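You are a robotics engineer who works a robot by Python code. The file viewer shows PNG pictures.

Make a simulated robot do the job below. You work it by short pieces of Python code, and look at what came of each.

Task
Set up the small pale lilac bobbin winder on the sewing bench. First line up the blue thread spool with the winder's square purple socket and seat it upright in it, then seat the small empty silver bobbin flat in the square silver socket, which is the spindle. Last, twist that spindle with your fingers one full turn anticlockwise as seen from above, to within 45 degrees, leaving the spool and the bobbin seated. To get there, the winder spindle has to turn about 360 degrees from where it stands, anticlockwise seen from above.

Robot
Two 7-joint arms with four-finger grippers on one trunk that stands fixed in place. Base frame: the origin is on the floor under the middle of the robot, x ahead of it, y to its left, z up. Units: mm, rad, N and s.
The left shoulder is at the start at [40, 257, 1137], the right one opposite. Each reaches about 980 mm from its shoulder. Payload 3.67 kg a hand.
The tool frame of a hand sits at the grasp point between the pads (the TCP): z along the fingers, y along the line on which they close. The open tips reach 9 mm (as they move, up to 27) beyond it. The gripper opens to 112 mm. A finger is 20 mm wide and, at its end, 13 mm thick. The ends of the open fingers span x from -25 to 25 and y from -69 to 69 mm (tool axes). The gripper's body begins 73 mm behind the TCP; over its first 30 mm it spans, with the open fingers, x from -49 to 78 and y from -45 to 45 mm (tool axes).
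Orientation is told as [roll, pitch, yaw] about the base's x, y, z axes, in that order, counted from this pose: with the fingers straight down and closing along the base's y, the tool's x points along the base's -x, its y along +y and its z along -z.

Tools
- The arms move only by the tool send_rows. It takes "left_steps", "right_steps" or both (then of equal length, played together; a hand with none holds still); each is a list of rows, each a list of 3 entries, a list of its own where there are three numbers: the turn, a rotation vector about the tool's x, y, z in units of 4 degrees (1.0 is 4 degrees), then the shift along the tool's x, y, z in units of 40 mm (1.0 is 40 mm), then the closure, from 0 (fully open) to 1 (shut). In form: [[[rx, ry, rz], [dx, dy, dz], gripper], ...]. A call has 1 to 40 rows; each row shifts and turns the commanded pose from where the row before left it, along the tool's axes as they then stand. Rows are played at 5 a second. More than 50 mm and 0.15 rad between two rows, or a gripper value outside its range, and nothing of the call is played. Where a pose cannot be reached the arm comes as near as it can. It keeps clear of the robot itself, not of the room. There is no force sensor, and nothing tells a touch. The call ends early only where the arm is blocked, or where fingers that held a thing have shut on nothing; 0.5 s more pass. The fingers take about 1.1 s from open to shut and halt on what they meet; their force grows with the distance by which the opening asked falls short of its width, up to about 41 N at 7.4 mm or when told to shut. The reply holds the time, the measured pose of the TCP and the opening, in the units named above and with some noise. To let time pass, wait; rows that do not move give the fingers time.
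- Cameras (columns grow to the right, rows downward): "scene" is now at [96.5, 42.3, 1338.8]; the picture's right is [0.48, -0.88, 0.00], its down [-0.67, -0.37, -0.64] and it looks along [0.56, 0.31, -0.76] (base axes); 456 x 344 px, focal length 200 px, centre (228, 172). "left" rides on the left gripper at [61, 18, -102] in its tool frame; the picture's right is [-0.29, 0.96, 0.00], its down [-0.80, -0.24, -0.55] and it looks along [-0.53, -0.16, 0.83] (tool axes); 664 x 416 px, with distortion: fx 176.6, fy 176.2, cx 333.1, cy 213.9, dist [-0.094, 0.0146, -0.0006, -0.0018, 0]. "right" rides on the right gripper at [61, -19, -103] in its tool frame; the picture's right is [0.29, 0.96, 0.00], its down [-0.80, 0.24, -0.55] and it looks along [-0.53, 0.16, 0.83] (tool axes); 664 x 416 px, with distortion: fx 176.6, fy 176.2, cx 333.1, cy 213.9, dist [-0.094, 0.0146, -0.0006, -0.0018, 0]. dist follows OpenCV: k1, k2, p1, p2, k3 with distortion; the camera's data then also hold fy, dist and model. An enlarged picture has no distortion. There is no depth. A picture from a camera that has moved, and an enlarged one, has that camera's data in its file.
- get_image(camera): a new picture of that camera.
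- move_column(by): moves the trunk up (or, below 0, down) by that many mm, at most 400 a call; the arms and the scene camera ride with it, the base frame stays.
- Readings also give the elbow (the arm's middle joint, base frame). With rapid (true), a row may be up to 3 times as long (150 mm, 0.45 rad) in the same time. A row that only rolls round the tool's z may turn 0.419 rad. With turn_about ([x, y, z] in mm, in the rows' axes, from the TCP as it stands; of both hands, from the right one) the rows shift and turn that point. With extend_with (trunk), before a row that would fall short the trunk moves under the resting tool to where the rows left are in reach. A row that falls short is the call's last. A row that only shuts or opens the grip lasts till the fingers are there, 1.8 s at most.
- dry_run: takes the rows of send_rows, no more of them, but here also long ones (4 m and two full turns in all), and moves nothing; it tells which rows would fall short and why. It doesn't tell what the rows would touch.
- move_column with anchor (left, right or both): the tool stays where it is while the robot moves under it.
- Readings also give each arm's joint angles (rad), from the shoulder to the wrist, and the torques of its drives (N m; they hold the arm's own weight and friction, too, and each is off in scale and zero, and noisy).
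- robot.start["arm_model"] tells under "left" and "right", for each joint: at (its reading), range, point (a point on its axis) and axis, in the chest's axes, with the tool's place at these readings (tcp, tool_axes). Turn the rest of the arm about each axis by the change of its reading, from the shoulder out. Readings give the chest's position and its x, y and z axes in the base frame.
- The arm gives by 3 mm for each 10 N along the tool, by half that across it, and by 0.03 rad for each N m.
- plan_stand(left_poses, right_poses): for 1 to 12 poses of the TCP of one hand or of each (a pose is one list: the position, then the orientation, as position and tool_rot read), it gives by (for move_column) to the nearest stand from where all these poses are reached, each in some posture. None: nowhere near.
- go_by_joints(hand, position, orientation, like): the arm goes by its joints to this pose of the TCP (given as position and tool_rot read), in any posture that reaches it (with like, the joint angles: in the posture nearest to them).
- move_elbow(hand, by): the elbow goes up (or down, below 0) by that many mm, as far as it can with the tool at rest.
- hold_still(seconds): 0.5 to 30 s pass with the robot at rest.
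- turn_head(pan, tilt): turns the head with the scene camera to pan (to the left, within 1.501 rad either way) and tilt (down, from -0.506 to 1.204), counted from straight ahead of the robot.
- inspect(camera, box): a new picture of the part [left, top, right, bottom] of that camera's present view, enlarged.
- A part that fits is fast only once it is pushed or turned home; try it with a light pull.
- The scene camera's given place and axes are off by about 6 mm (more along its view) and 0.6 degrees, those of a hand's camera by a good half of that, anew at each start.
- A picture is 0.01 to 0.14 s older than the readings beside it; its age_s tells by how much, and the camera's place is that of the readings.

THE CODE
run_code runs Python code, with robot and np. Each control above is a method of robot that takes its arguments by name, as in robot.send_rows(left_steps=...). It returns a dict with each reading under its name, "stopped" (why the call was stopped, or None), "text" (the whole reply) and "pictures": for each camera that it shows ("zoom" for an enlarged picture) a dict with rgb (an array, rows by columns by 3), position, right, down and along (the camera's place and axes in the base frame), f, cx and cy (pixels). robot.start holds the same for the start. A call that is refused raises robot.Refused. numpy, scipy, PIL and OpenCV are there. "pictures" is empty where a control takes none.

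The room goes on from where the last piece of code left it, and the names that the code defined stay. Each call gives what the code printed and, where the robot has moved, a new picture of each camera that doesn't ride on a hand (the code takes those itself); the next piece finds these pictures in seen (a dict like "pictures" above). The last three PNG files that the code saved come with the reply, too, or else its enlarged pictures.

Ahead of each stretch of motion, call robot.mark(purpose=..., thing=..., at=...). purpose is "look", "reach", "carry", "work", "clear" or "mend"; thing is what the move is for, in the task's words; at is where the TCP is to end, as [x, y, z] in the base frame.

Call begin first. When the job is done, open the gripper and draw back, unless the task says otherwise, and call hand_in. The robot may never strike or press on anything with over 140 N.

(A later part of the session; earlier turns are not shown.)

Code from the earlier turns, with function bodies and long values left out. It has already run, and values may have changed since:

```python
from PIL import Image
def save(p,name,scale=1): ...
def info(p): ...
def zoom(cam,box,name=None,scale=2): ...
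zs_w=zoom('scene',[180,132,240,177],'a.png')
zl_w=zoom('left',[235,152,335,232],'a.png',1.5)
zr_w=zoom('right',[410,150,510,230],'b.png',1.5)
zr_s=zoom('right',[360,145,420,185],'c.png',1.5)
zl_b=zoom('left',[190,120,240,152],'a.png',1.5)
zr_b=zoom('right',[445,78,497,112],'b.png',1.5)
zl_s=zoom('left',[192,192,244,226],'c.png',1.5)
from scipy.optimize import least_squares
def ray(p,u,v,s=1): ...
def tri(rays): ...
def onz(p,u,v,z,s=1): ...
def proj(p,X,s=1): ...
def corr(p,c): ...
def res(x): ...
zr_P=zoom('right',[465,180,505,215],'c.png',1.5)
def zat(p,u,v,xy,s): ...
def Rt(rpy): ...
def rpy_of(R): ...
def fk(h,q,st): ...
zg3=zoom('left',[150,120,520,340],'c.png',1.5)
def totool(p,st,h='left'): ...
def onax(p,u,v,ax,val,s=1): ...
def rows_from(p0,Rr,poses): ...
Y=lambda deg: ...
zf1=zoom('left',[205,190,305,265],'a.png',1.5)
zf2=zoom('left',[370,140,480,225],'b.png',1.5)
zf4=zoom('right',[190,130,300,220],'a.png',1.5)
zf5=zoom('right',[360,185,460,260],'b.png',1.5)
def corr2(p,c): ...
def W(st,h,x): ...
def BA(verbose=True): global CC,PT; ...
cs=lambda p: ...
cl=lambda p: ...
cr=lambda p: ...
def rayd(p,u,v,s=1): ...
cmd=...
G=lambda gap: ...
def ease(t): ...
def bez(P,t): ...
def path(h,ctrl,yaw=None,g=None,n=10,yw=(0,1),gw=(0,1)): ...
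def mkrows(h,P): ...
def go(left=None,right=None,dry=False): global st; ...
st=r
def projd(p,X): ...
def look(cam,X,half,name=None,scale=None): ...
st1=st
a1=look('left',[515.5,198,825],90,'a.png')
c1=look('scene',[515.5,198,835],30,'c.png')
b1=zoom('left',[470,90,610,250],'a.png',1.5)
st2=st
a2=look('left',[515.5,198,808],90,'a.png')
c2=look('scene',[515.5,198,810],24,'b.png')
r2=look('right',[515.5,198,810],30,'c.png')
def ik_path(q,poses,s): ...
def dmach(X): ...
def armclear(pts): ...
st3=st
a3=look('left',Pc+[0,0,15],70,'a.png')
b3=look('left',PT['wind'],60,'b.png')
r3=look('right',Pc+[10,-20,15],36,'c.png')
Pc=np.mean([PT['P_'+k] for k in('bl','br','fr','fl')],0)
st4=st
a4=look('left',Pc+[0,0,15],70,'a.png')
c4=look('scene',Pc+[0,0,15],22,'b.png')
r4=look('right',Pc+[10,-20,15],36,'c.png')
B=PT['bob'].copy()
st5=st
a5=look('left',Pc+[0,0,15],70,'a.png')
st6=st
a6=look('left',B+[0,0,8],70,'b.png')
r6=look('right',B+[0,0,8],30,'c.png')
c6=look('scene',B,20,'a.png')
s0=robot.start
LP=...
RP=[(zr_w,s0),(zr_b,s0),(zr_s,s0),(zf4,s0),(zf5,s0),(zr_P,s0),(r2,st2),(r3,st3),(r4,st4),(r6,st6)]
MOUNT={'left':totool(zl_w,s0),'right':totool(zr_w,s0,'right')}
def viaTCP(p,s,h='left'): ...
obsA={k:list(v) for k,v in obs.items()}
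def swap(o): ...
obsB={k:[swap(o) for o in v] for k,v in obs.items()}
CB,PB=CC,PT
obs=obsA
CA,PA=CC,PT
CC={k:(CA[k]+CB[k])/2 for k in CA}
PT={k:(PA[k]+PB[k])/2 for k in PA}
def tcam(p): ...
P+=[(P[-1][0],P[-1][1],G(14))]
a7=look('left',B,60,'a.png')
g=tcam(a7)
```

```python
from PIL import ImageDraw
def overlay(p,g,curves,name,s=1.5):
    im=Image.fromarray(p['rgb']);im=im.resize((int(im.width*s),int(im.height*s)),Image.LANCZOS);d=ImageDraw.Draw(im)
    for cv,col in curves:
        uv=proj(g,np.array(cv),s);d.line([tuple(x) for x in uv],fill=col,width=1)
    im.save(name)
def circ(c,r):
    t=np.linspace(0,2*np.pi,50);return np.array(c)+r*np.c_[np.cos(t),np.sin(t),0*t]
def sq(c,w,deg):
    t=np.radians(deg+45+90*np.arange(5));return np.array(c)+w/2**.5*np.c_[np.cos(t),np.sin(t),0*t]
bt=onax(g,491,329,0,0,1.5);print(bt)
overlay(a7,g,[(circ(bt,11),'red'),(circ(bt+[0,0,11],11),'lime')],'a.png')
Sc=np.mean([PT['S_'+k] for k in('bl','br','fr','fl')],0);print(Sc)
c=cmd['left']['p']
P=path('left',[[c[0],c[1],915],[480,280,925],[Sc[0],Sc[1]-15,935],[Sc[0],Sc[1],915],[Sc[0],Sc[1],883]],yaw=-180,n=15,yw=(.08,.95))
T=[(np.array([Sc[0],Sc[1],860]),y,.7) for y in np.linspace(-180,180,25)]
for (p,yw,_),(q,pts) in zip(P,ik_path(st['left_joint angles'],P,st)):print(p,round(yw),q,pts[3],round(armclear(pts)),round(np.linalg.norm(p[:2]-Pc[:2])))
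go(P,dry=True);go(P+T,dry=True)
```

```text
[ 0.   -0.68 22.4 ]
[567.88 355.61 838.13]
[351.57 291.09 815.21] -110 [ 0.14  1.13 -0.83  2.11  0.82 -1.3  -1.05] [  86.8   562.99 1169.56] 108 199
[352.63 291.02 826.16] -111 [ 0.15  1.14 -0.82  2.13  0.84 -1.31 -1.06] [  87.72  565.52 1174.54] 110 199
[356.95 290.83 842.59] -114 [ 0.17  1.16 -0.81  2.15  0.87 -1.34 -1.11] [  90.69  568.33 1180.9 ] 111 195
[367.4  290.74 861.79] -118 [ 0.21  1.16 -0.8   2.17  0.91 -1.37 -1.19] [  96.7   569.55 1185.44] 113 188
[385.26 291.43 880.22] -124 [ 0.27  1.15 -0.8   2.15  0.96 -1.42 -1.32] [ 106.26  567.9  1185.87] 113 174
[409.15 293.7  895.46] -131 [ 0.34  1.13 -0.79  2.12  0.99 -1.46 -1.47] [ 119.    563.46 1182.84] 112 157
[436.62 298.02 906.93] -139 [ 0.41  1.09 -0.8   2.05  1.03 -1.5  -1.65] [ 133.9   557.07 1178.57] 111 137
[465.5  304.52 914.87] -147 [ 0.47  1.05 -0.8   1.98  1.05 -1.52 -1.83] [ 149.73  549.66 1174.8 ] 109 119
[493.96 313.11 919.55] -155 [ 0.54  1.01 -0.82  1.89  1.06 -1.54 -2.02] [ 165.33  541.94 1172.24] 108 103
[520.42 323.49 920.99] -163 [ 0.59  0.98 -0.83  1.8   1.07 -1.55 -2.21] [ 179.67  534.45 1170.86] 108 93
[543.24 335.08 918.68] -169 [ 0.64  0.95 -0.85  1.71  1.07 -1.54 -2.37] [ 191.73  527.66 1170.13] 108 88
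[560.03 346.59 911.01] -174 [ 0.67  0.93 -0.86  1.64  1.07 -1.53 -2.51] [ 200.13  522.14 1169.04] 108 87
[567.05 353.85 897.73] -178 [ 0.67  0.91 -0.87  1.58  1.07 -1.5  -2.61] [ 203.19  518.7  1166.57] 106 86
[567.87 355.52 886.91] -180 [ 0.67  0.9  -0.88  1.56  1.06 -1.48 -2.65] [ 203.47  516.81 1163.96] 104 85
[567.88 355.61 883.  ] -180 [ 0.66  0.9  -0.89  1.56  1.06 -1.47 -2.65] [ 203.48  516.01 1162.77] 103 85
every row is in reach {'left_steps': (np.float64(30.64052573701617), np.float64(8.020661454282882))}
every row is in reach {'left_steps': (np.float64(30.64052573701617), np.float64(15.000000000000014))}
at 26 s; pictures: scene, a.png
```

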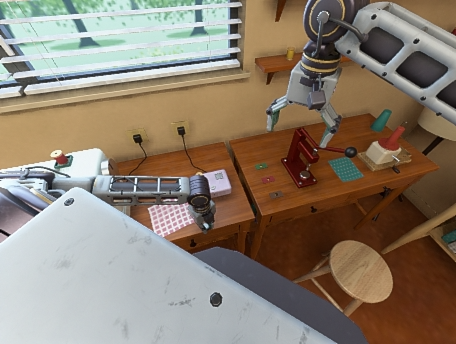

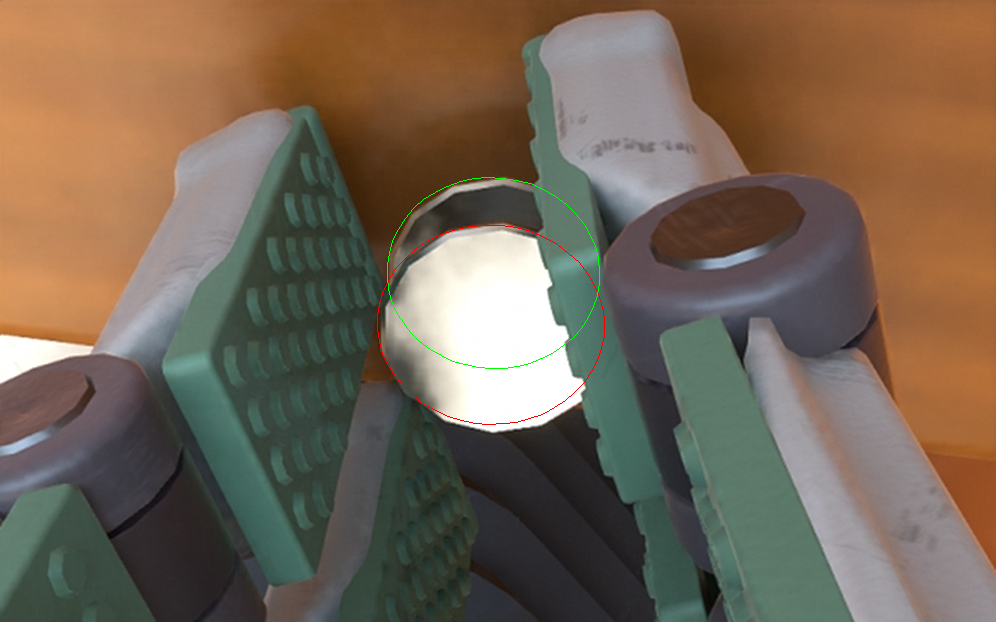

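```python
robot.mark(purpose='carry',thing='small empty silver bobbin',at=[Sc[0],Sc[1],865])
P=path('left',[[c[0],c[1],910],[480,280,920],[Sc[0],Sc[1]-15,925],[Sc[0],Sc[1],910],[Sc[0],Sc[1],876]],yaw=-180,n=15,yw=(.08,.95))
go(P);st8=st
a8=look('left',Sc+[0,0,4],55,'a.png')
c8=look('scene',Sc+[0,0,8],20,'b.png')
r8=look('right',Sc+[0,0,8],24,'c.png')
for k in PT:
    if k[0]=='S':print(k,proj(cl(a8),PT[k],1.5),proj(cl(viaTCP(a8,st8)),PT[k],1.5),proj(cs(c8),PT[k],2),proj(cr(r8),PT[k],1.5))
print(totool(a8,st8)['position'],proj(tcam(a8),[0,-.4,21.5],1.5))
```

```text
stopped: None
time_s: 29.6
left_position: [566.5, 357.6, 876.9]
left_tool_rot: [-0.003, 0.001, 3.142]
left_finger_gap: 20.5
left_joint angles: [0.658, 0.904, -0.895, 1.557, 1.051, -1.459, -2.648]
left_joint torques: [15.02, 10.19, 16.59, 6.98, -0.47, 0.14, -0.35]
left_elbow: [203.1, 515.9, 1161.4]
right_position: [502.1, 78.6, 1243.3]
right_tool_rot: [-0.003, 0.003, 0.001]
right_finger_gap: 112.0
right_joint angles: [1.595, 0.192, -1.29, 1.566, -1.552, 1.855, -1.763]
right_joint torques: [21.63, 2.12, 10.59, -0.26, -0.08, -0.23, 0.12]
right_elbow: [389.9, -291.7, 1354.0]
left joints allow a turn about the tool's z of: [0.349, -6.283]
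trunk travel left (down, up): [-457.0, 57.0]
chest position: [6.2, 2.4, 1335.4]
chest axes: [[1.0, 0.0, -0.0048], [0.0, 1.0, -0.0017], [0.0048, 0.0017, 1.0]]
head pan, tilt: [0.503, 0.866]
cmd {'p': array([567.88, 355.61, 876.  ]), 'yaw': np.float64(-180.0), 'g': np.float64(0.875)} -3.141592653589793
S_bl [279.21 365.  ] [289.82 379.6 ] [376.47 340.48] [579.79 338.48]
S_br [419.55  77.25] [431.1   94.93] [531.49 305.25] [414.71 411.49]
S_fr [729.29 244.62] [739.01 261.21] [573.64 427.81] [371.2  271.72]
S_fl [563.4  495.47] [572.4  509.33] [415.92 463.83] [539.09 196.13]
[  61.59   19.22 -102.7 ] [484.08 425.14]
at 30 s; pictures: scene, a.png, b.png, c.png
```

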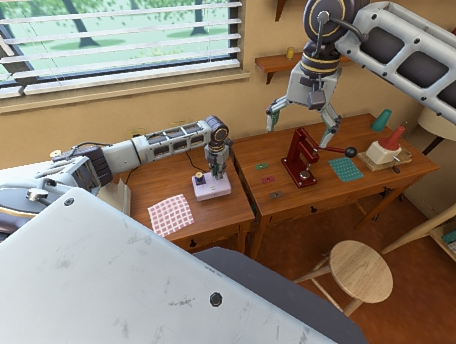

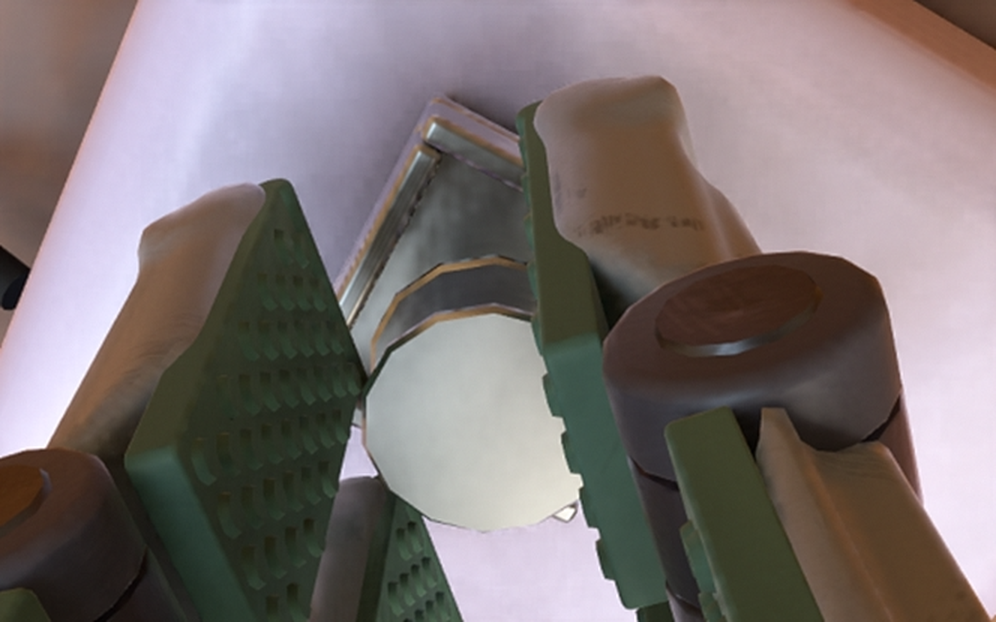

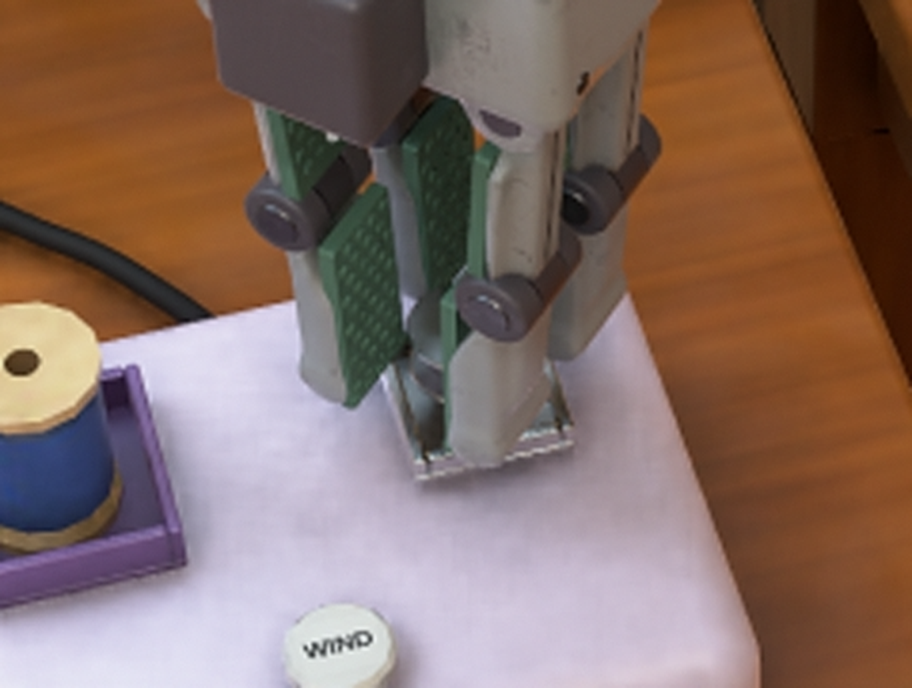

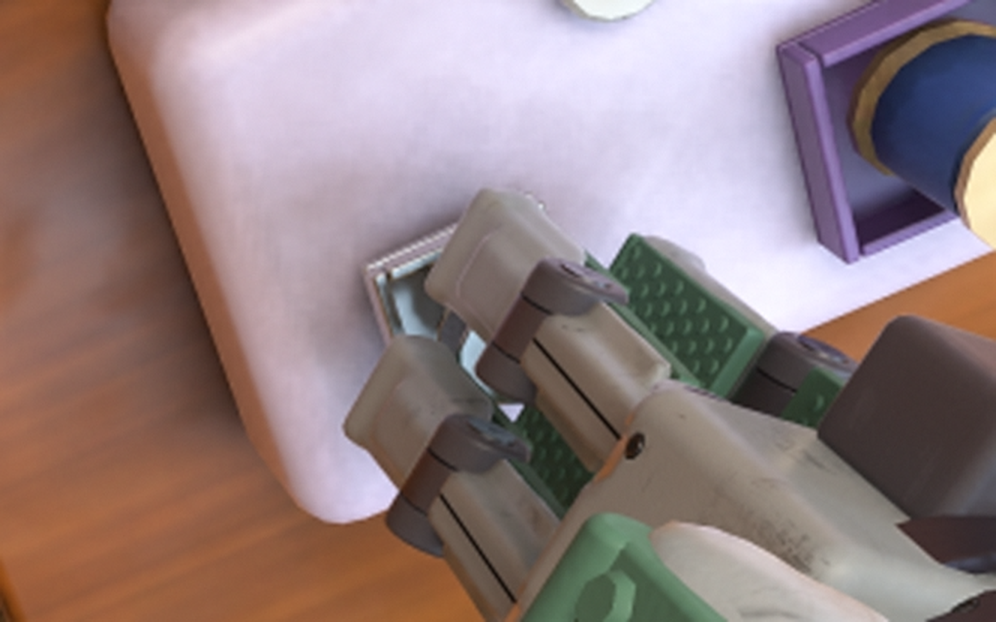

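```python
def anchored(p,s,cam,pairs,sc):
    g=totool(corr2(p,CC[cam]),s);sh=[]
    for uv,X in pairs:
        o,d=ray(g,*uv,sc);w=np.array(X)-o;sh.append(w-d*(w@d))
    print('shift',np.array(sh));g['position']=g['position']+np.mean(sh,0);return g
gs=anchored(c8,st8,'s',[((349,409),[-24.8,-10.25,26.5])],2)
gr=anchored(r8,st8,'r',[((632,233),[-24.8,-10.25,26.5])],1.5)
gl=tcam(a8)
ob=[(gl,433,113,1.5,0),(gl,570,523,1.5,180),(gs,415,459,2,180),(gs,572,423,2,90),(gr,372,277,1.5,90)]
def rs(x):
    out=[]
    for g_,u,v,s,a in ob:
        a=np.radians(a+x[3]);X=x[:3]+22.5*np.array([np.cos(a),np.sin(a),0]);o,d=ray(g_,u,v,s);w=X-o;out+=list((w-d*(w@d))*(2 if g_ is gl else 1))
    return np.array(out)
s_=least_squares(rs,[0,0,38,0]);print(s_.x,rs(s_.x));St=s_.x[:3]
print(W(st8,'left',St))
for z in(36,37,38,39,40):
    A_,B_=onax(gl,433,113,2,z,1.5),onax(gl,570,523,2,z,1.5);print(z,(A_+B_)/2,np.linalg.norm(A_-B_))
overlay(a8,gl,[(sq(St,32,45+s_.x[3]),'red'),(sq(St+[0,0,6.5],32,45+s_.x[3]),'blue'),(circ([0,-.4,21.5],11),'red'),(circ([0,-.4,32.5],11),'lime')],'a.png')
```

```text
shift [[-0.55  0.11  0.41]]
shift [[-2.11  0.25  0.58]]
[ 0.31  1.83 37.94 -0.19] [-0.51  0.35 -0.1   0.43  0.26  0.31 -0.32 -0.3   0.07 -0.2  -0.28  0.02
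  0.69 -0.63 -0.5 ]
[566.85 355.88 838.95]
36 [ 1.19  1.96 36.  ] 44.94212055928265
37 [ 0.73  1.81 37.  ] 45.27331498506676
38 [ 0.26  1.66 38.  ] 45.60450941085088
39 [-0.2   1.51 39.  ] 45.93570383663498
40 [-0.67  1.37 40.  ] 46.26689826241909
at 30 s; pictures: a.png
```

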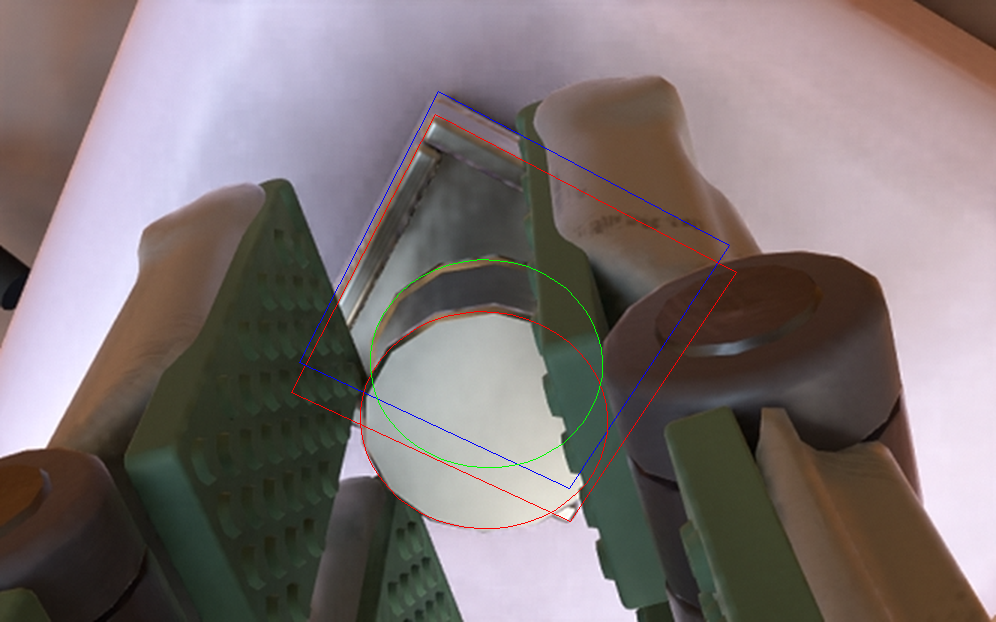

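```python
tg=cmd['left']['p']+[0.3,-2.0,-11.0]
robot.mark(purpose='carry',thing='small empty silver bobbin',at=list(tg))
P=path('left',[[tg[0],tg[1],875],[tg[0],tg[1],873],tg],n=5)
go(P);st9=st
a9=look('left',Sc+[0,0,4],55,'a.png')
c9=look('scene',Sc+[0,0,8],20,'b.png')
r9=look('right',Sc+[0,0,8],24,'c.png')
print(totool(a9,st9)['position'])
```

```text
stopped: None
time_s: 31.0
left_position: [568.4, 354.9, 866.2]
left_tool_rot: [-0.004, -0.001, -3.139]
left_finger_gap: 20.5
left_joint angles: [0.651, 0.892, -0.902, 1.541, 1.04, -1.443, -2.648]
left_joint torques: [13.47, 10.04, 15.69, 7.29, -0.46, 0.19, -0.16]
left_elbow: [202.3, 512.4, 1155.1]
right_position: [502.2, 78.7, 1243.2]
right_tool_rot: [-0.003, 0.003, 0.001]
right_finger_gap: 112.0
right_joint angles: [1.595, 0.192, -1.29, 1.566, -1.552, 1.855, -1.763]
right_joint torques: [21.12, 1.94, 10.6, 0.46, -0.13, -0.21, 0.13]
right_elbow: [389.9, -291.7, 1354.0]
left joints allow a turn about the tool's z of: [0.349, -6.283]
trunk travel left (down, up): [-457.0, 57.0]
chest position: [6.2, 2.4, 1335.4]
chest axes: [[1.0, 0.0, -0.0048], [0.0, 1.0, -0.0017], [0.0048, 0.0017, 1.0]]
head pan, tilt: [0.503, 0.866]
cmd {'p': array([568.18, 353.61, 865.  ]), 'yaw': np.float64(-180.0), 'g': np.float64(0.875)} -3.141592653589793
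[  60.05   17.64 -104.23]
at 31 s; pictures: scene, a.png, b.png, c.png
```

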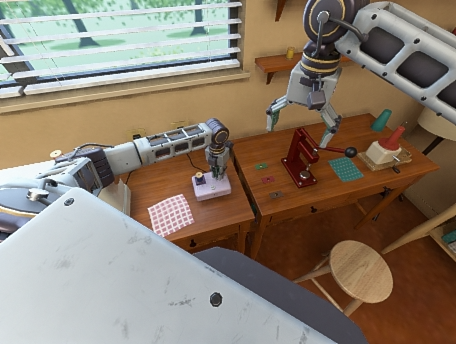

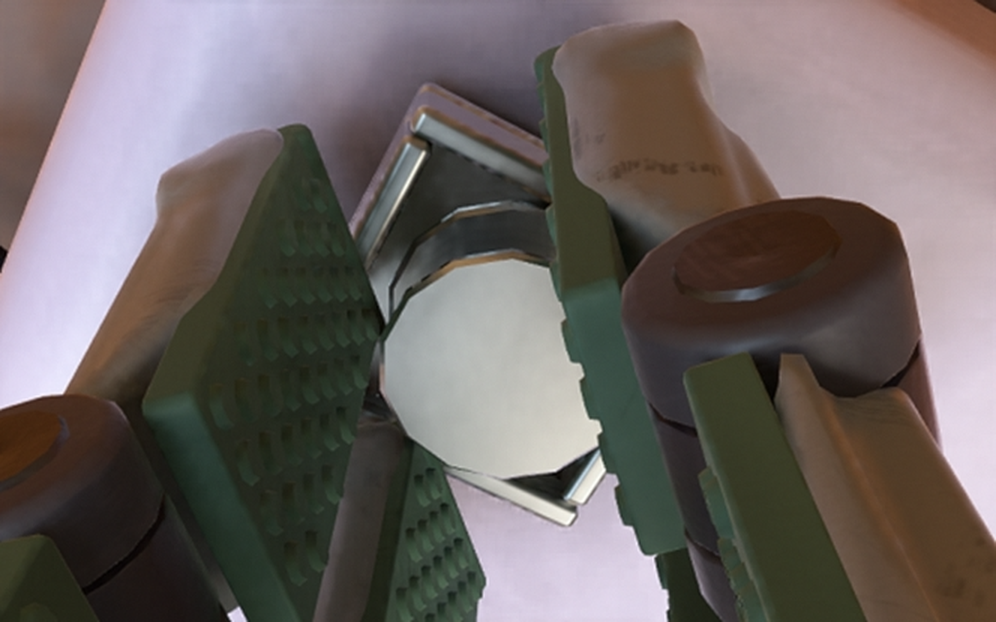

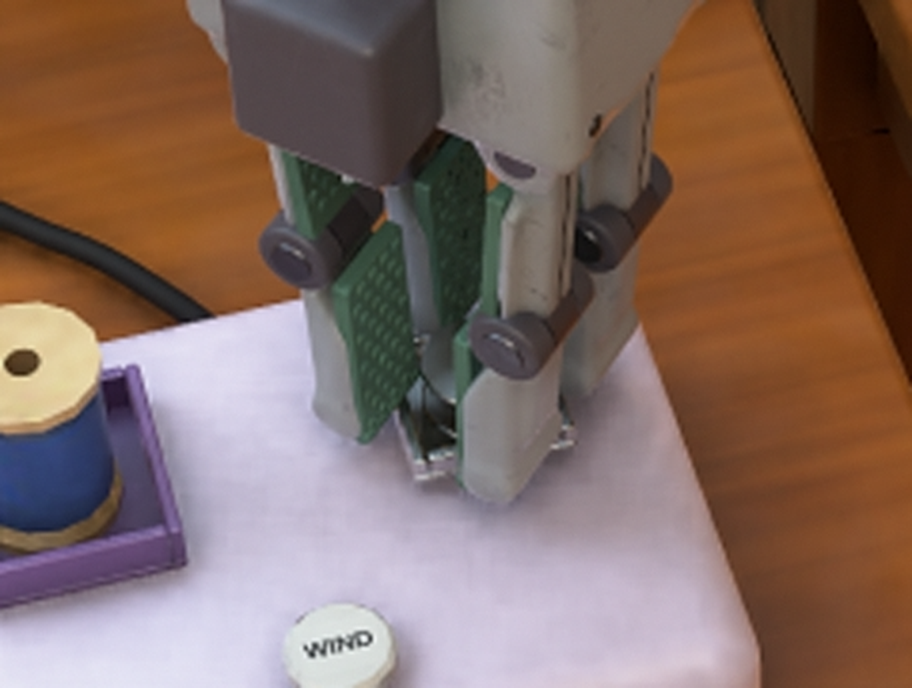

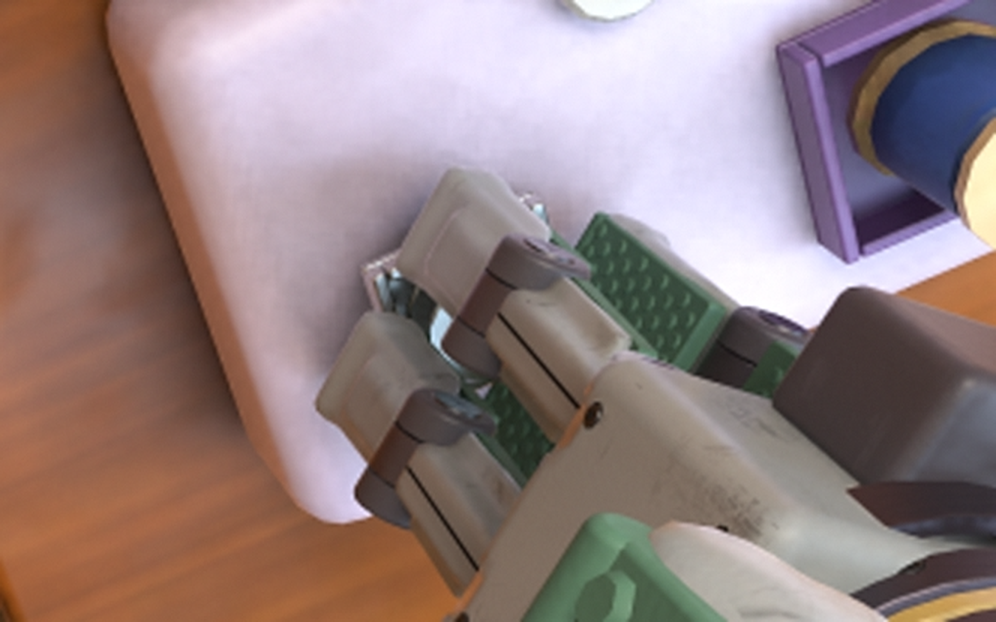

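```python
gs=anchored(c9,st9,'s',[((363,445),[-24.8,-10.25,26.5])],2)
gr=anchored(r9,st9,'r',[((598,211),[-24.8,-10.25,26.5])],1.5)
gl=tcam(a9)
ob=[(gl,420,104,1.5,0),(gl,571,527,1.5,180),(gs,415,459,2,180),(gs,573,423,2,90),(gr,368,275,1.5,90)]
s_=least_squares(rs,[0,0,28,0]);print(s_.x,rs(s_.x));St=s_.x[:3]
print(W(st9,'left',St))
for z in(25,26,27,28,29,30):
    A_,B_=onax(gl,420,104,2,z,1.5),onax(gl,571,527,2,z,1.5);print(z,(A_+B_)/2,np.linalg.norm(A_-B_))
overlay(a9,gl,[(sq(St,32,45+s_.x[3]),'red'),(sq(St+[0,0,6.5],32,45+s_.x[3]),'blue'),(sq(St+[0,0,4.7],27,45+s_.x[3]),'yellow'),(circ([0,-.4,21.5],11),'red'),(circ([0,-.4,32.5],11),'lime')],'a.png')
```

```text
shift [[0.54 0.91 0.07]]
shift [[-0.43  0.96  0.66]]
[ 0.23 -0.35 28.22 -0.39] [-0.49  0.47 -0.07  0.41  0.22  0.31 -0.33  0.01  0.22 -0.3  -0.25  0.1
  0.79 -1.14 -0.8 ]
[568.6  355.37 837.98]
25 [ 1.82  0.03 25.  ] 44.41899293179049
26 [ 1.31 -0.14 26.  ] 44.77520807777753
27 [ 0.81 -0.32 27.  ] 45.13142322376456
28 [ 0.31 -0.5  28.  ] 45.4876383697516
29 [-0.19 -0.67 29.  ] 45.843853515738616
30 [-0.69 -0.85 30.  ] 46.200068661725645
at 31 s; pictures: a.png
```

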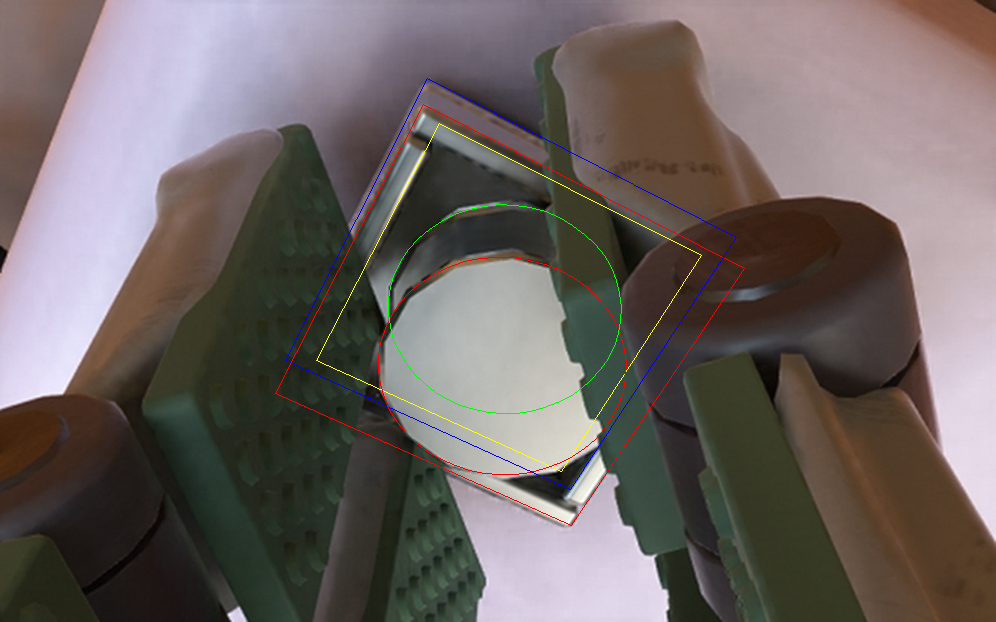

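```python
c=cmd['left']['p'].copy()
robot.mark(purpose='clear',thing='small empty silver bobbin',at=list(c))
go([(c,-180,G(48))]);st10=st
a10=look('left',Sc+[0,0,4],60,'a.png')
tg=c+[0,0.3,-6.7]
robot.mark(purpose='reach',thing='winder spindle',at=list(tg))
P=path('left',[tg],n=2);P+=[(tg,-180,G(48)),(tg,-180,G(29))]
go(P);st11=st
a11=look('left',Sc+[0,0,4],60,'b.png')
c11=look('scene',Sc+[0,0,8],20,'c.png')
print(totool(a11,st11)['position'])
```

```text
stopped: None
time_s: 31.8
left_position: [568.4, 354.7, 866.2]
left_tool_rot: [-0.002, -0.001, -3.139]
left_finger_gap: 48.5
left_joint angles: [0.653, 0.89, -0.901, 1.539, 1.042, -1.445, -2.648]
left_joint torques: [14.61, 10.12, 15.41, 7.87, -0.56, 0.06, -0.23]
left_elbow: [202.3, 512.4, 1155.1]
right_position: [502.2, 78.7, 1243.2]
right_tool_rot: [-0.003, 0.003, 0.001]
right_finger_gap: 112.0
right_joint angles: [1.595, 0.192, -1.29, 1.566, -1.552, 1.855, -1.763]
right_joint torques: [21.75, 2.24, 10.87, 0.58, -0.12, -0.21, 0.14]
right_elbow: [389.9, -291.7, 1354.0]
left joints allow a turn about the tool's z of: [0.349, -6.283]
trunk travel left (down, up): [-457.0, 57.0]
chest position: [6.3, 2.5, 1335.4]
chest axes: [[1.0, 0.0, -0.0048], [0.0, 1.0, -0.0018], [0.0048, 0.0018, 1.0]]
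head pan, tilt: [0.503, 0.866]
cmd {'p': array([568.18, 353.61, 865.  ]), 'yaw': -180, 'g': 0.5714285714285714} -3.141592653589793
stopped: None
time_s: 33.0
left_position: [569.0, 354.5, 860.8]
left_tool_rot: [0.001, 0.0, -3.14]
left_finger_gap: 36.7
left_joint angles: [0.649, 0.883, -0.906, 1.524, 1.038, -1.435, -2.655]
left_joint torques: [15.03, 11.23, 14.87, 7.01, -0.57, 0.12, -0.35]
left_elbow: [202.6, 512.0, 1156.6]
right_position: [502.0, 78.8, 1243.3]
right_tool_rot: [-0.003, 0.003, 0.001]
right_finger_gap: 112.0
right_joint angles: [1.595, 0.192, -1.29, 1.566, -1.552, 1.855, -1.763]
right_joint torques: [21.53, 2.19, 10.89, 0.4, -0.14, -0.22, 0.11]
right_elbow: [389.9, -291.7, 1354.0]
left joints allow a turn about the tool's z of: [0.349, -6.283]
trunk travel left (down, up): [-457.0, 57.0]
chest position: [6.1, 2.5, 1335.4]
chest axes: [[1.0, 0.0001, -0.0047], [-0.0001, 1.0, -0.0018], [0.0047, 0.0018, 1.0]]
head pan, tilt: [0.503, 0.866]
cmd {'p': array([568.18, 353.91, 858.3 ]), 'yaw': -180, 'g': 0.7410714285714286} -3.141592653589793
[  59.67   16.6  -102.28]
at 33 s; pictures: scene, a.png, b.png, c.png
```

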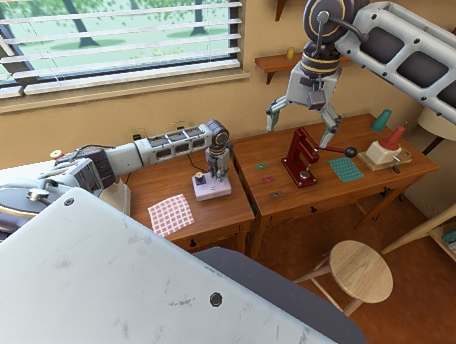

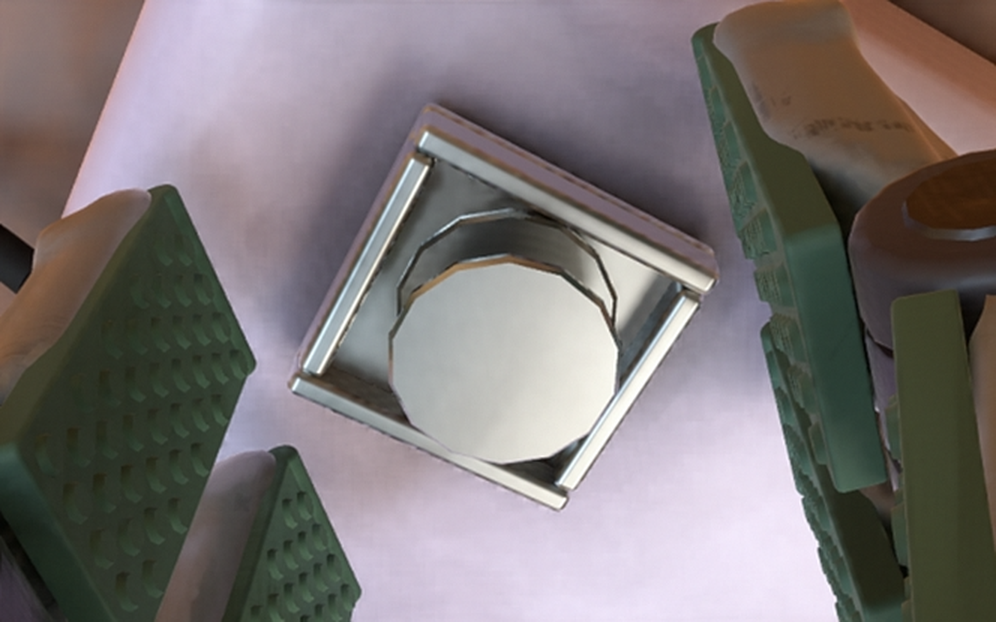

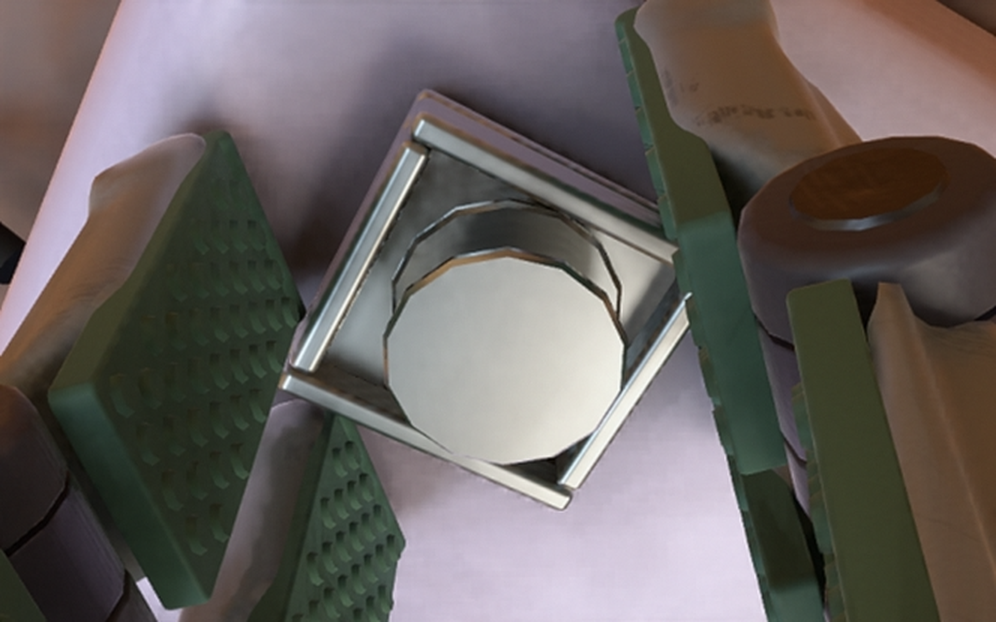

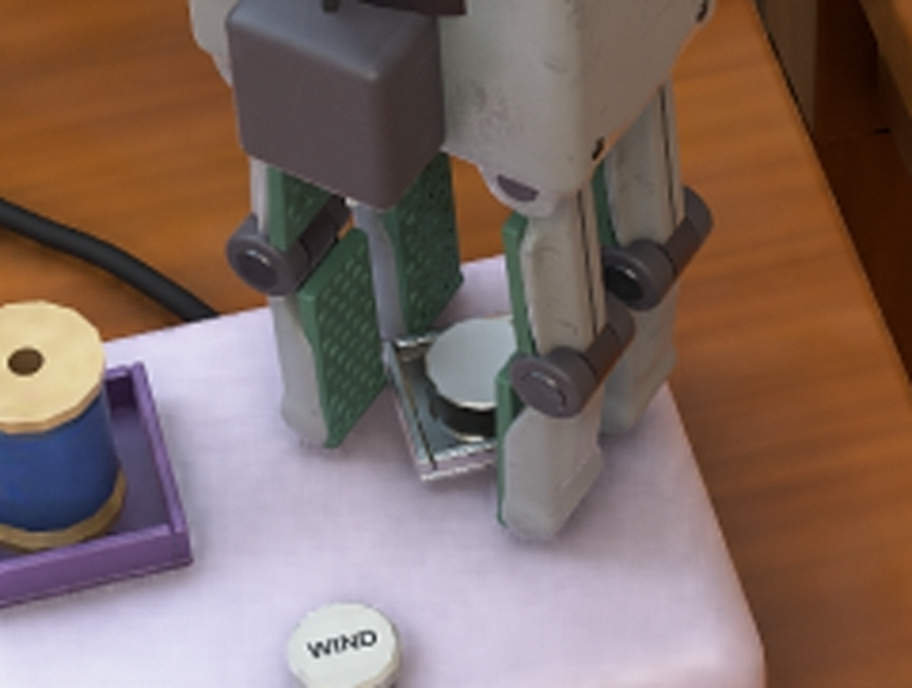

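```python
print(c9['cx'],c9['cy'],c11['cx'],c11['cy'],c9['position'],c11['position'],c9['along']*100,c11['along']*100)
def fitsq(p,uvs):
    g_=tcam(p)
    def f(x):
        out=[]
        for (u,v),a in uvs:
            a=np.radians(a+x[3]);X=x[:3]+22.6*np.array([np.cos(a),np.sin(a),0]);o,d=ray(g_,u,v,1.5);w=X-o;out+=list(w-d*(w@d))
        return out
    s=least_squares(f,[0,0,25,0]);return s.x,s.cost
print(fitsq(a10,[((424,123),0),((719,280),90),((562,511),180),((288,390),270)]))
print(fitsq(a11,[((421,112),0),((567,511),180),((279,387),270)]))
c=cmd['left']['p'].copy()
T=[(c,y,G(29)) for y in np.linspace(-180,180,41)[1:]]
go(T,dry=True)
```

```text
342.0 149.2 342.0 149.2 [  98.5   41.7 1539.5] [  98.3   41.8 1539.5] [ 56.42  31.07 -76.5 ] [ 56.43  31.07 -76.49]
(array([ 0.3 , -0.83, 27.58, -0.03]), np.float64(0.09984526398906654))
(array([ 0.88,  0.52, 20.38, -0.69]), np.float64(0.019106748329882926))
every row is in reach {'left_steps': (np.float64(0.0), np.float64(9.000000000000014))}
at 33 s; pictures: scene
```

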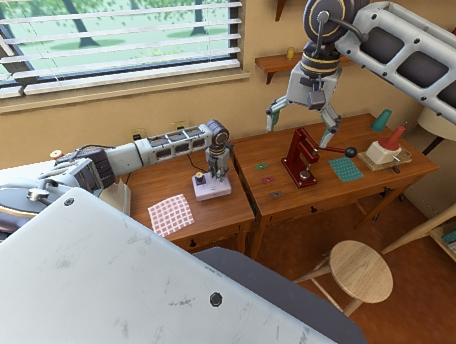

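```python
robot.mark(purpose='work',thing='winder spindle',at=list(c))
go([(c,y,G(29)) for y in(-176,-169,-160)]);st12=st
a12=look('left',Sc+[0,0,4],60,'a.png')
c12=look('scene',Sc+[0,0,8],20,'b.png')
r12=look('right',Sc+[-20,10,8],40,'c.png')
print(c12['cx'],c12['cy'])
```

```text
stopped: None
time_s: 34.0
left_position: [569.0, 354.5, 860.8]
left_tool_rot: [0.0, -0.003, -2.789]
left_finger_gap: 36.7
left_joint angles: [0.62, 0.869, -0.86, 1.527, 1.016, -1.452, -2.313]
left_joint torques: [13.08, 9.59, 14.09, 7.87, -0.06, -0.38, -0.33]
left_elbow: [201.3, 511.1, 1151.1]
right_position: [502.3, 78.8, 1243.2]
right_tool_rot: [-0.003, 0.003, 0.001]
right_finger_gap: 112.0
right_joint angles: [1.595, 0.192, -1.29, 1.566, -1.552, 1.855, -1.761]
right_joint torques: [21.7, 2.23, 10.9, 0.81, -0.12, -0.26, 0.16]
right_elbow: [389.9, -291.7, 1354.0]
left joints allow a turn about the tool's z of: [0.698, -6.109]
trunk travel left (down, up): [-457.0, 57.0]
chest position: [6.7, 2.5, 1335.4]
chest axes: [[1.0, -0.0001, -0.0051], [0.0001, 1.0, -0.0018], [0.0051, 0.0018, 1.0]]
head pan, tilt: [0.503, 0.866]
cmd {'p': array([568.18, 353.91, 858.3 ]), 'yaw': -160, 'g': 0.7410714285714286} -2.792526803190927
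342.0 149.2
at 34 s; pictures: scene, a.png, b.png, c.png
```

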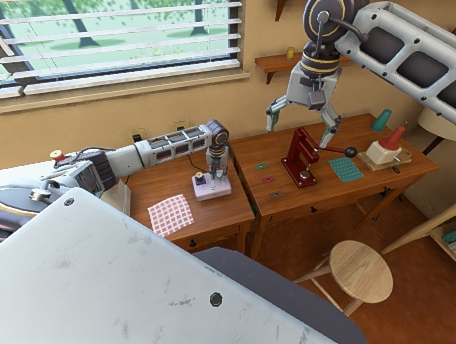

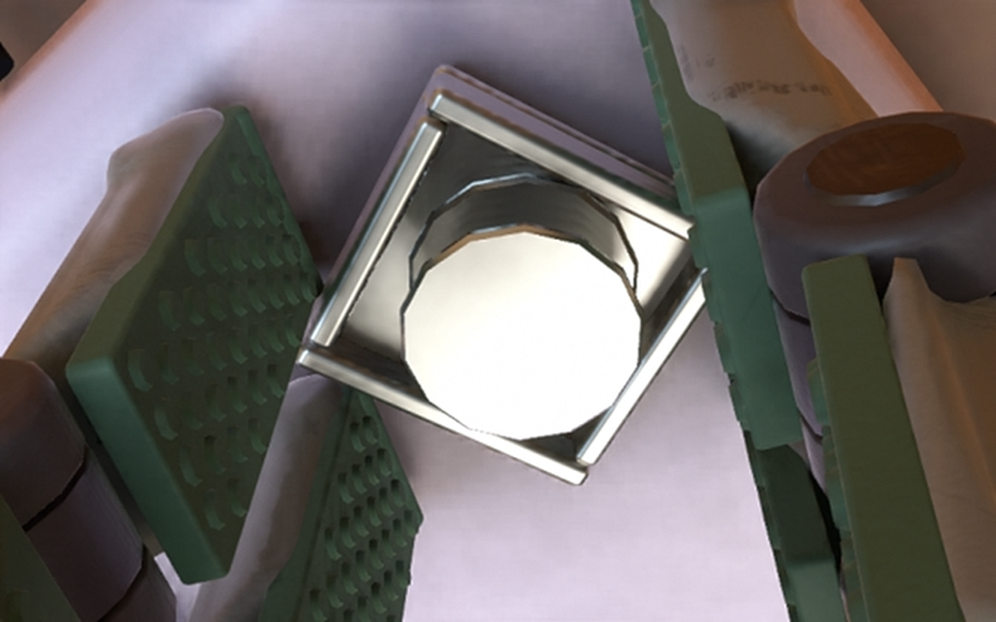

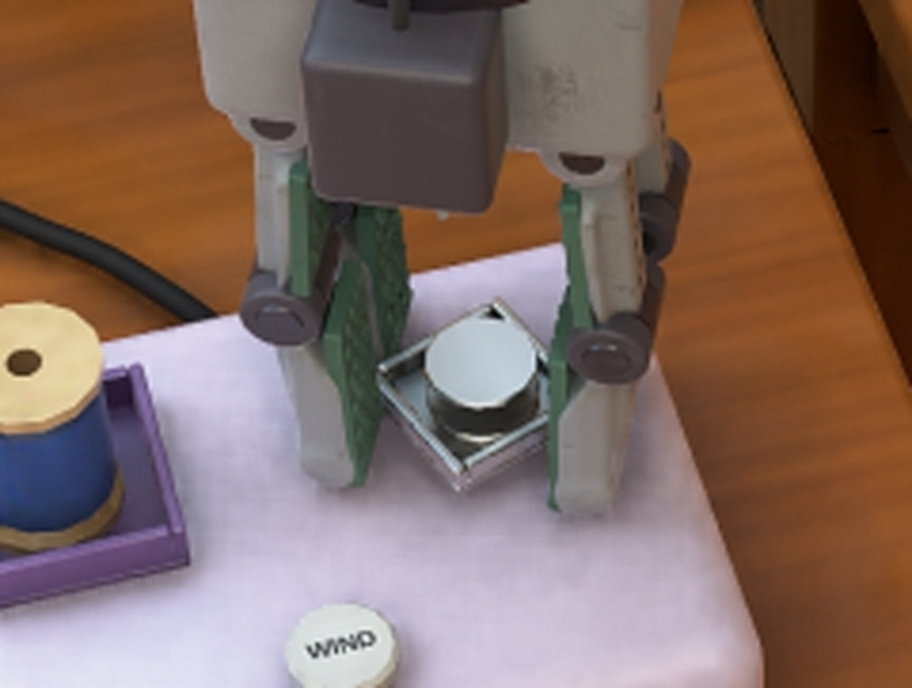

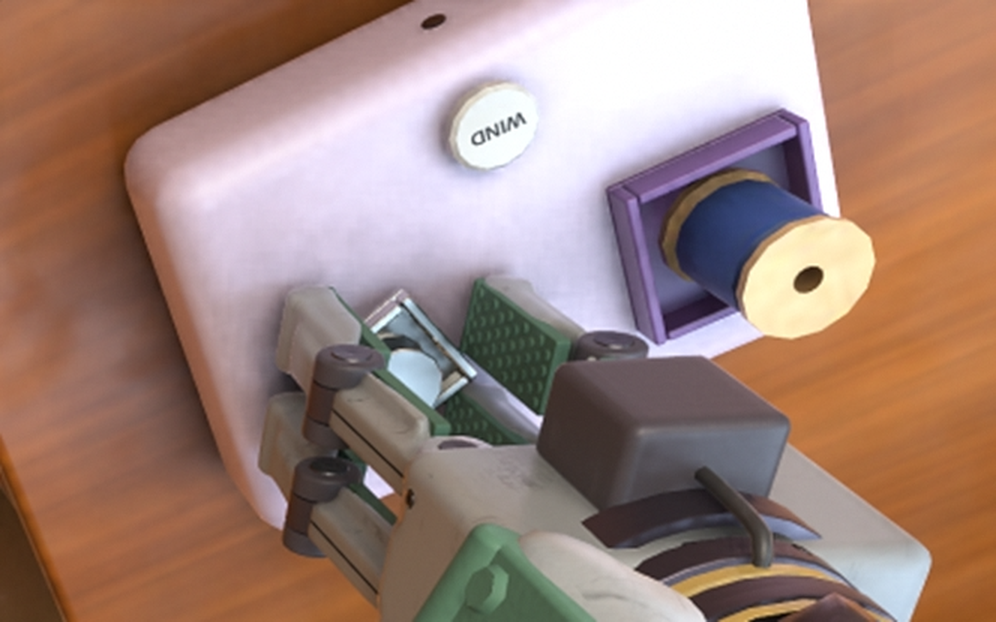

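```python
d=np.array([4,8,11]+[13]*17+[12,10,8,7,6,5,5,4.5,4,4,4,4,4,4,4,3.5,3,2.5,1.5]);d=d*340/d.sum()
T=[(c,y,G(29)) for y in -160+np.cumsum(d)];print(len(T),np.array([t[1] for t in T]))
go(T,dry=True)
robot.mark(purpose='work',thing='winder spindle',at=list(c))
go(T);st13=st
a13=look('left',Sc+[0,0,4],60,'a.png')
c13=look('scene',Sc+[0,0,8],20,'b.png')
r13=look('right',Sc+[-20,10,8],40,'c.png')
```

```text
39 [-156.  -148.  -137.  -124.  -111.   -98.   -85.   -72.   -59.   -46.
  -33.   -20.    -7.     6.    19.    32.    45.    58.    71.    84.
   96.   106.   114.   121.   127.   132.   137.   141.5  145.5  149.5
  153.5  157.5  161.5  165.5  169.5  173.   176.   178.5  180. ]
every row is in reach {'left_steps': (np.float64(0.0), np.float64(13.000000000000012))}
stopped: None
time_s: 42.0
left_position: [568.9, 354.5, 860.8]
left_tool_rot: [-0.001, 0.0, -3.14]
left_finger_gap: 36.7
left_joint angles: [0.323, -0.028, 0.257, 1.527, -0.11, -1.827, 2.88]
left_joint torques: [14.65, 2.91, -2.79, 11.82, -0.7, 0.25, -0.26]
left_elbow: [180.4, 256.6, 1013.3]
right_position: [502.2, 78.2, 1242.9]
right_tool_rot: [-0.003, 0.003, 0.001]
right_finger_gap: 112.0
right_joint angles: [1.595, 0.188, -1.29, 1.562, -1.552, 1.857, -1.763]
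right_joint torques: [22.46, 1.37, 10.53, 1.15, -0.08, -0.27, 0.19]
right_elbow: [393.5, -288.5, 1352.8]
left joints allow a turn about the tool's z of: [6.283, -0.175]
trunk travel left (down, up): [-457.0, 57.0]
chest position: [5.7, -0.1, 1334.0]
chest axes: [[1.0, -0.0001, -0.0047], [0.0001, 1.0, -0.0007], [0.0047, 0.0007, 1.0]]
head pan, tilt: [0.503, 0.866]
cmd {'p': array([568.18, 353.91, 858.3 ]), 'yaw': np.float64(180.0), 'g': 0.7410714285714286} 3.141592653589793
at 42 s; pictures: scene, a.png, b.png, c.png
```

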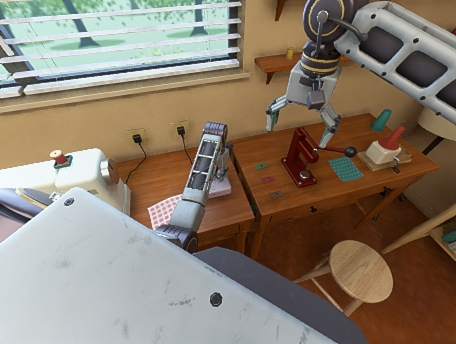

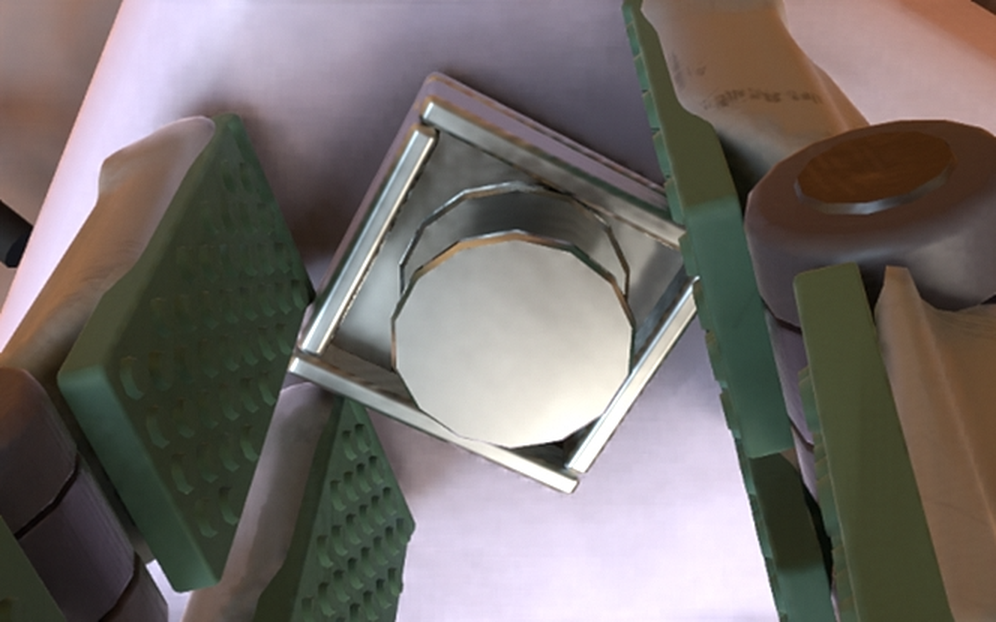

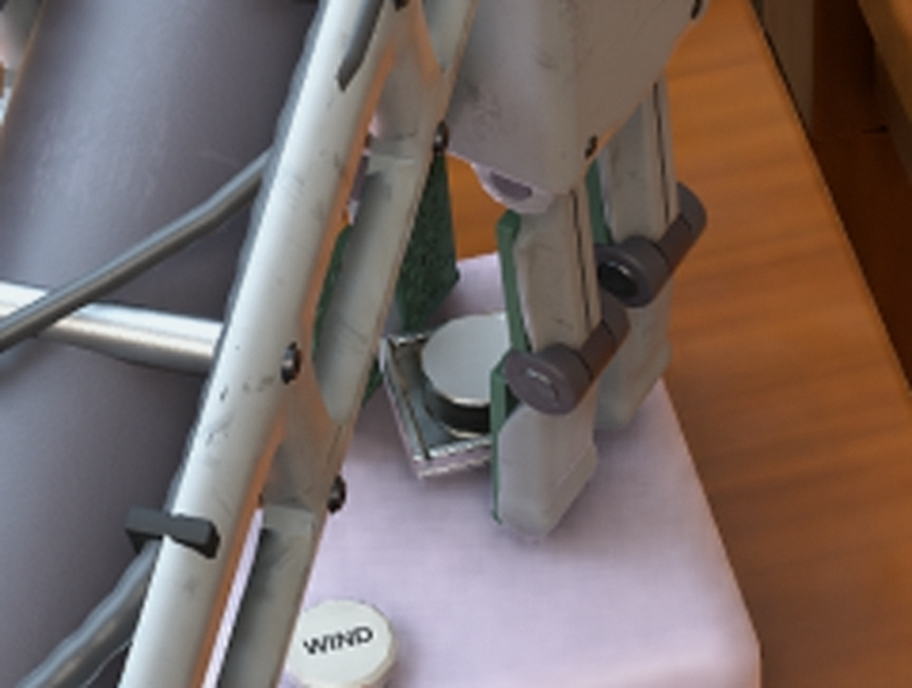

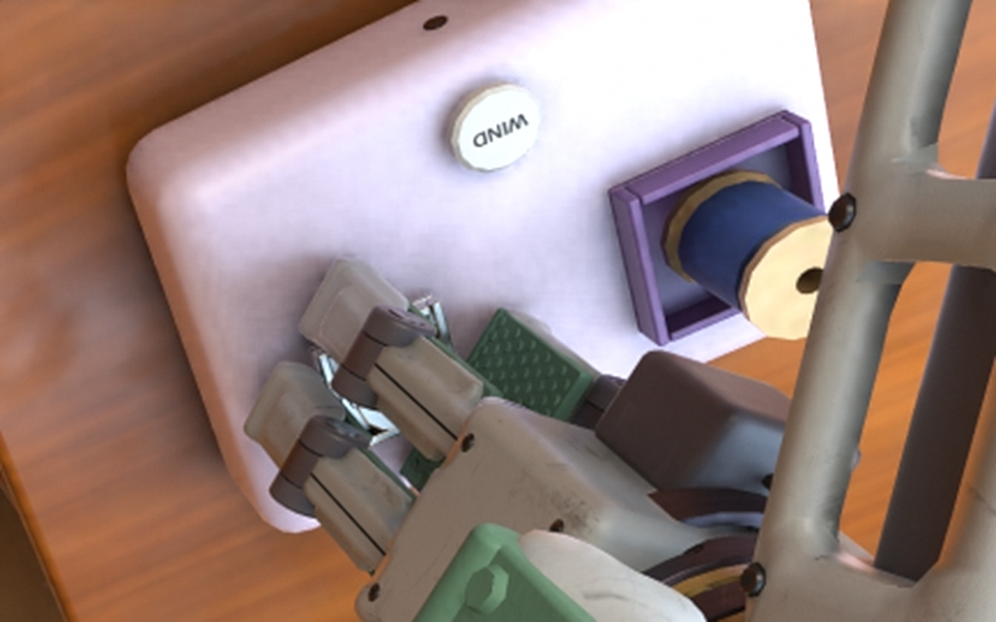

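```python
sv=dict(cmd['left']);cmd['left']['g']=G(58);cmd['left']['p']=c+[0,0,1]
P=[(c+[0,0,1],180,G(58))]+path('left',[[c[0],c[1],965]],n=7);cmd['left']=sv
t=robot.dry_run(left_steps=mkrows('left',P))['text'];print(t)
assert 'every row' in t
robot.mark(purpose='clear',thing='winder spindle',at=[c[0],c[1],965])
go(P);st14=st
a14=look('left',Sc+[-25,25,4],80,'a.png')
r14=look('right',Sc+[-20,10,8],40,'b.png')
c14=zoom('scene',[0,100,300,280],'c.png',2)
```

```text
every row is in reach
stopped: None
time_s: 44.0
left_position: [568.9, 354.4, 967.4]
left_tool_rot: [0.001, -0.002, -3.14]
left_finger_gap: 58.2
left_joint angles: [0.49, -0.234, 0.433, 1.679, -0.435, -2.014, 2.648]
left_joint torques: [14.97, 0.72, -9.72, 10.28, -0.46, 0.32, -0.2]
left_elbow: [228.9, 188.6, 1046.5]
right_position: [501.3, 79.2, 1243.0]
right_tool_rot: [-0.003, 0.003, 0.001]
right_finger_gap: 112.0
right_joint angles: [1.595, 0.188, -1.29, 1.562, -1.55, 1.857, -1.763]
right_joint torques: [20.96, 2.8, 10.63, 0.71, -0.2, -0.37, 0.17]
right_elbow: [390.0, -293.4, 1356.7]
left joints allow a turn about the tool's z of: [5.585, 0.0]
trunk travel left (down, up): [-457.0, 57.0]
chest position: [6.0, -0.5, 1334.3]
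chest axes: [[1.0, 0.0, -0.005], [0.0, 1.0, -0.0004], [0.005, 0.0004, 1.0]]
head pan, tilt: [0.503, 0.866]
cmd {'p': array([568.18, 353.91, 965.  ]), 'yaw': np.float64(180.0), 'g': np.float64(0.4821428571428571)} 3.141592653589793
at 44 s; pictures: scene, a.png, b.png, c.png
```

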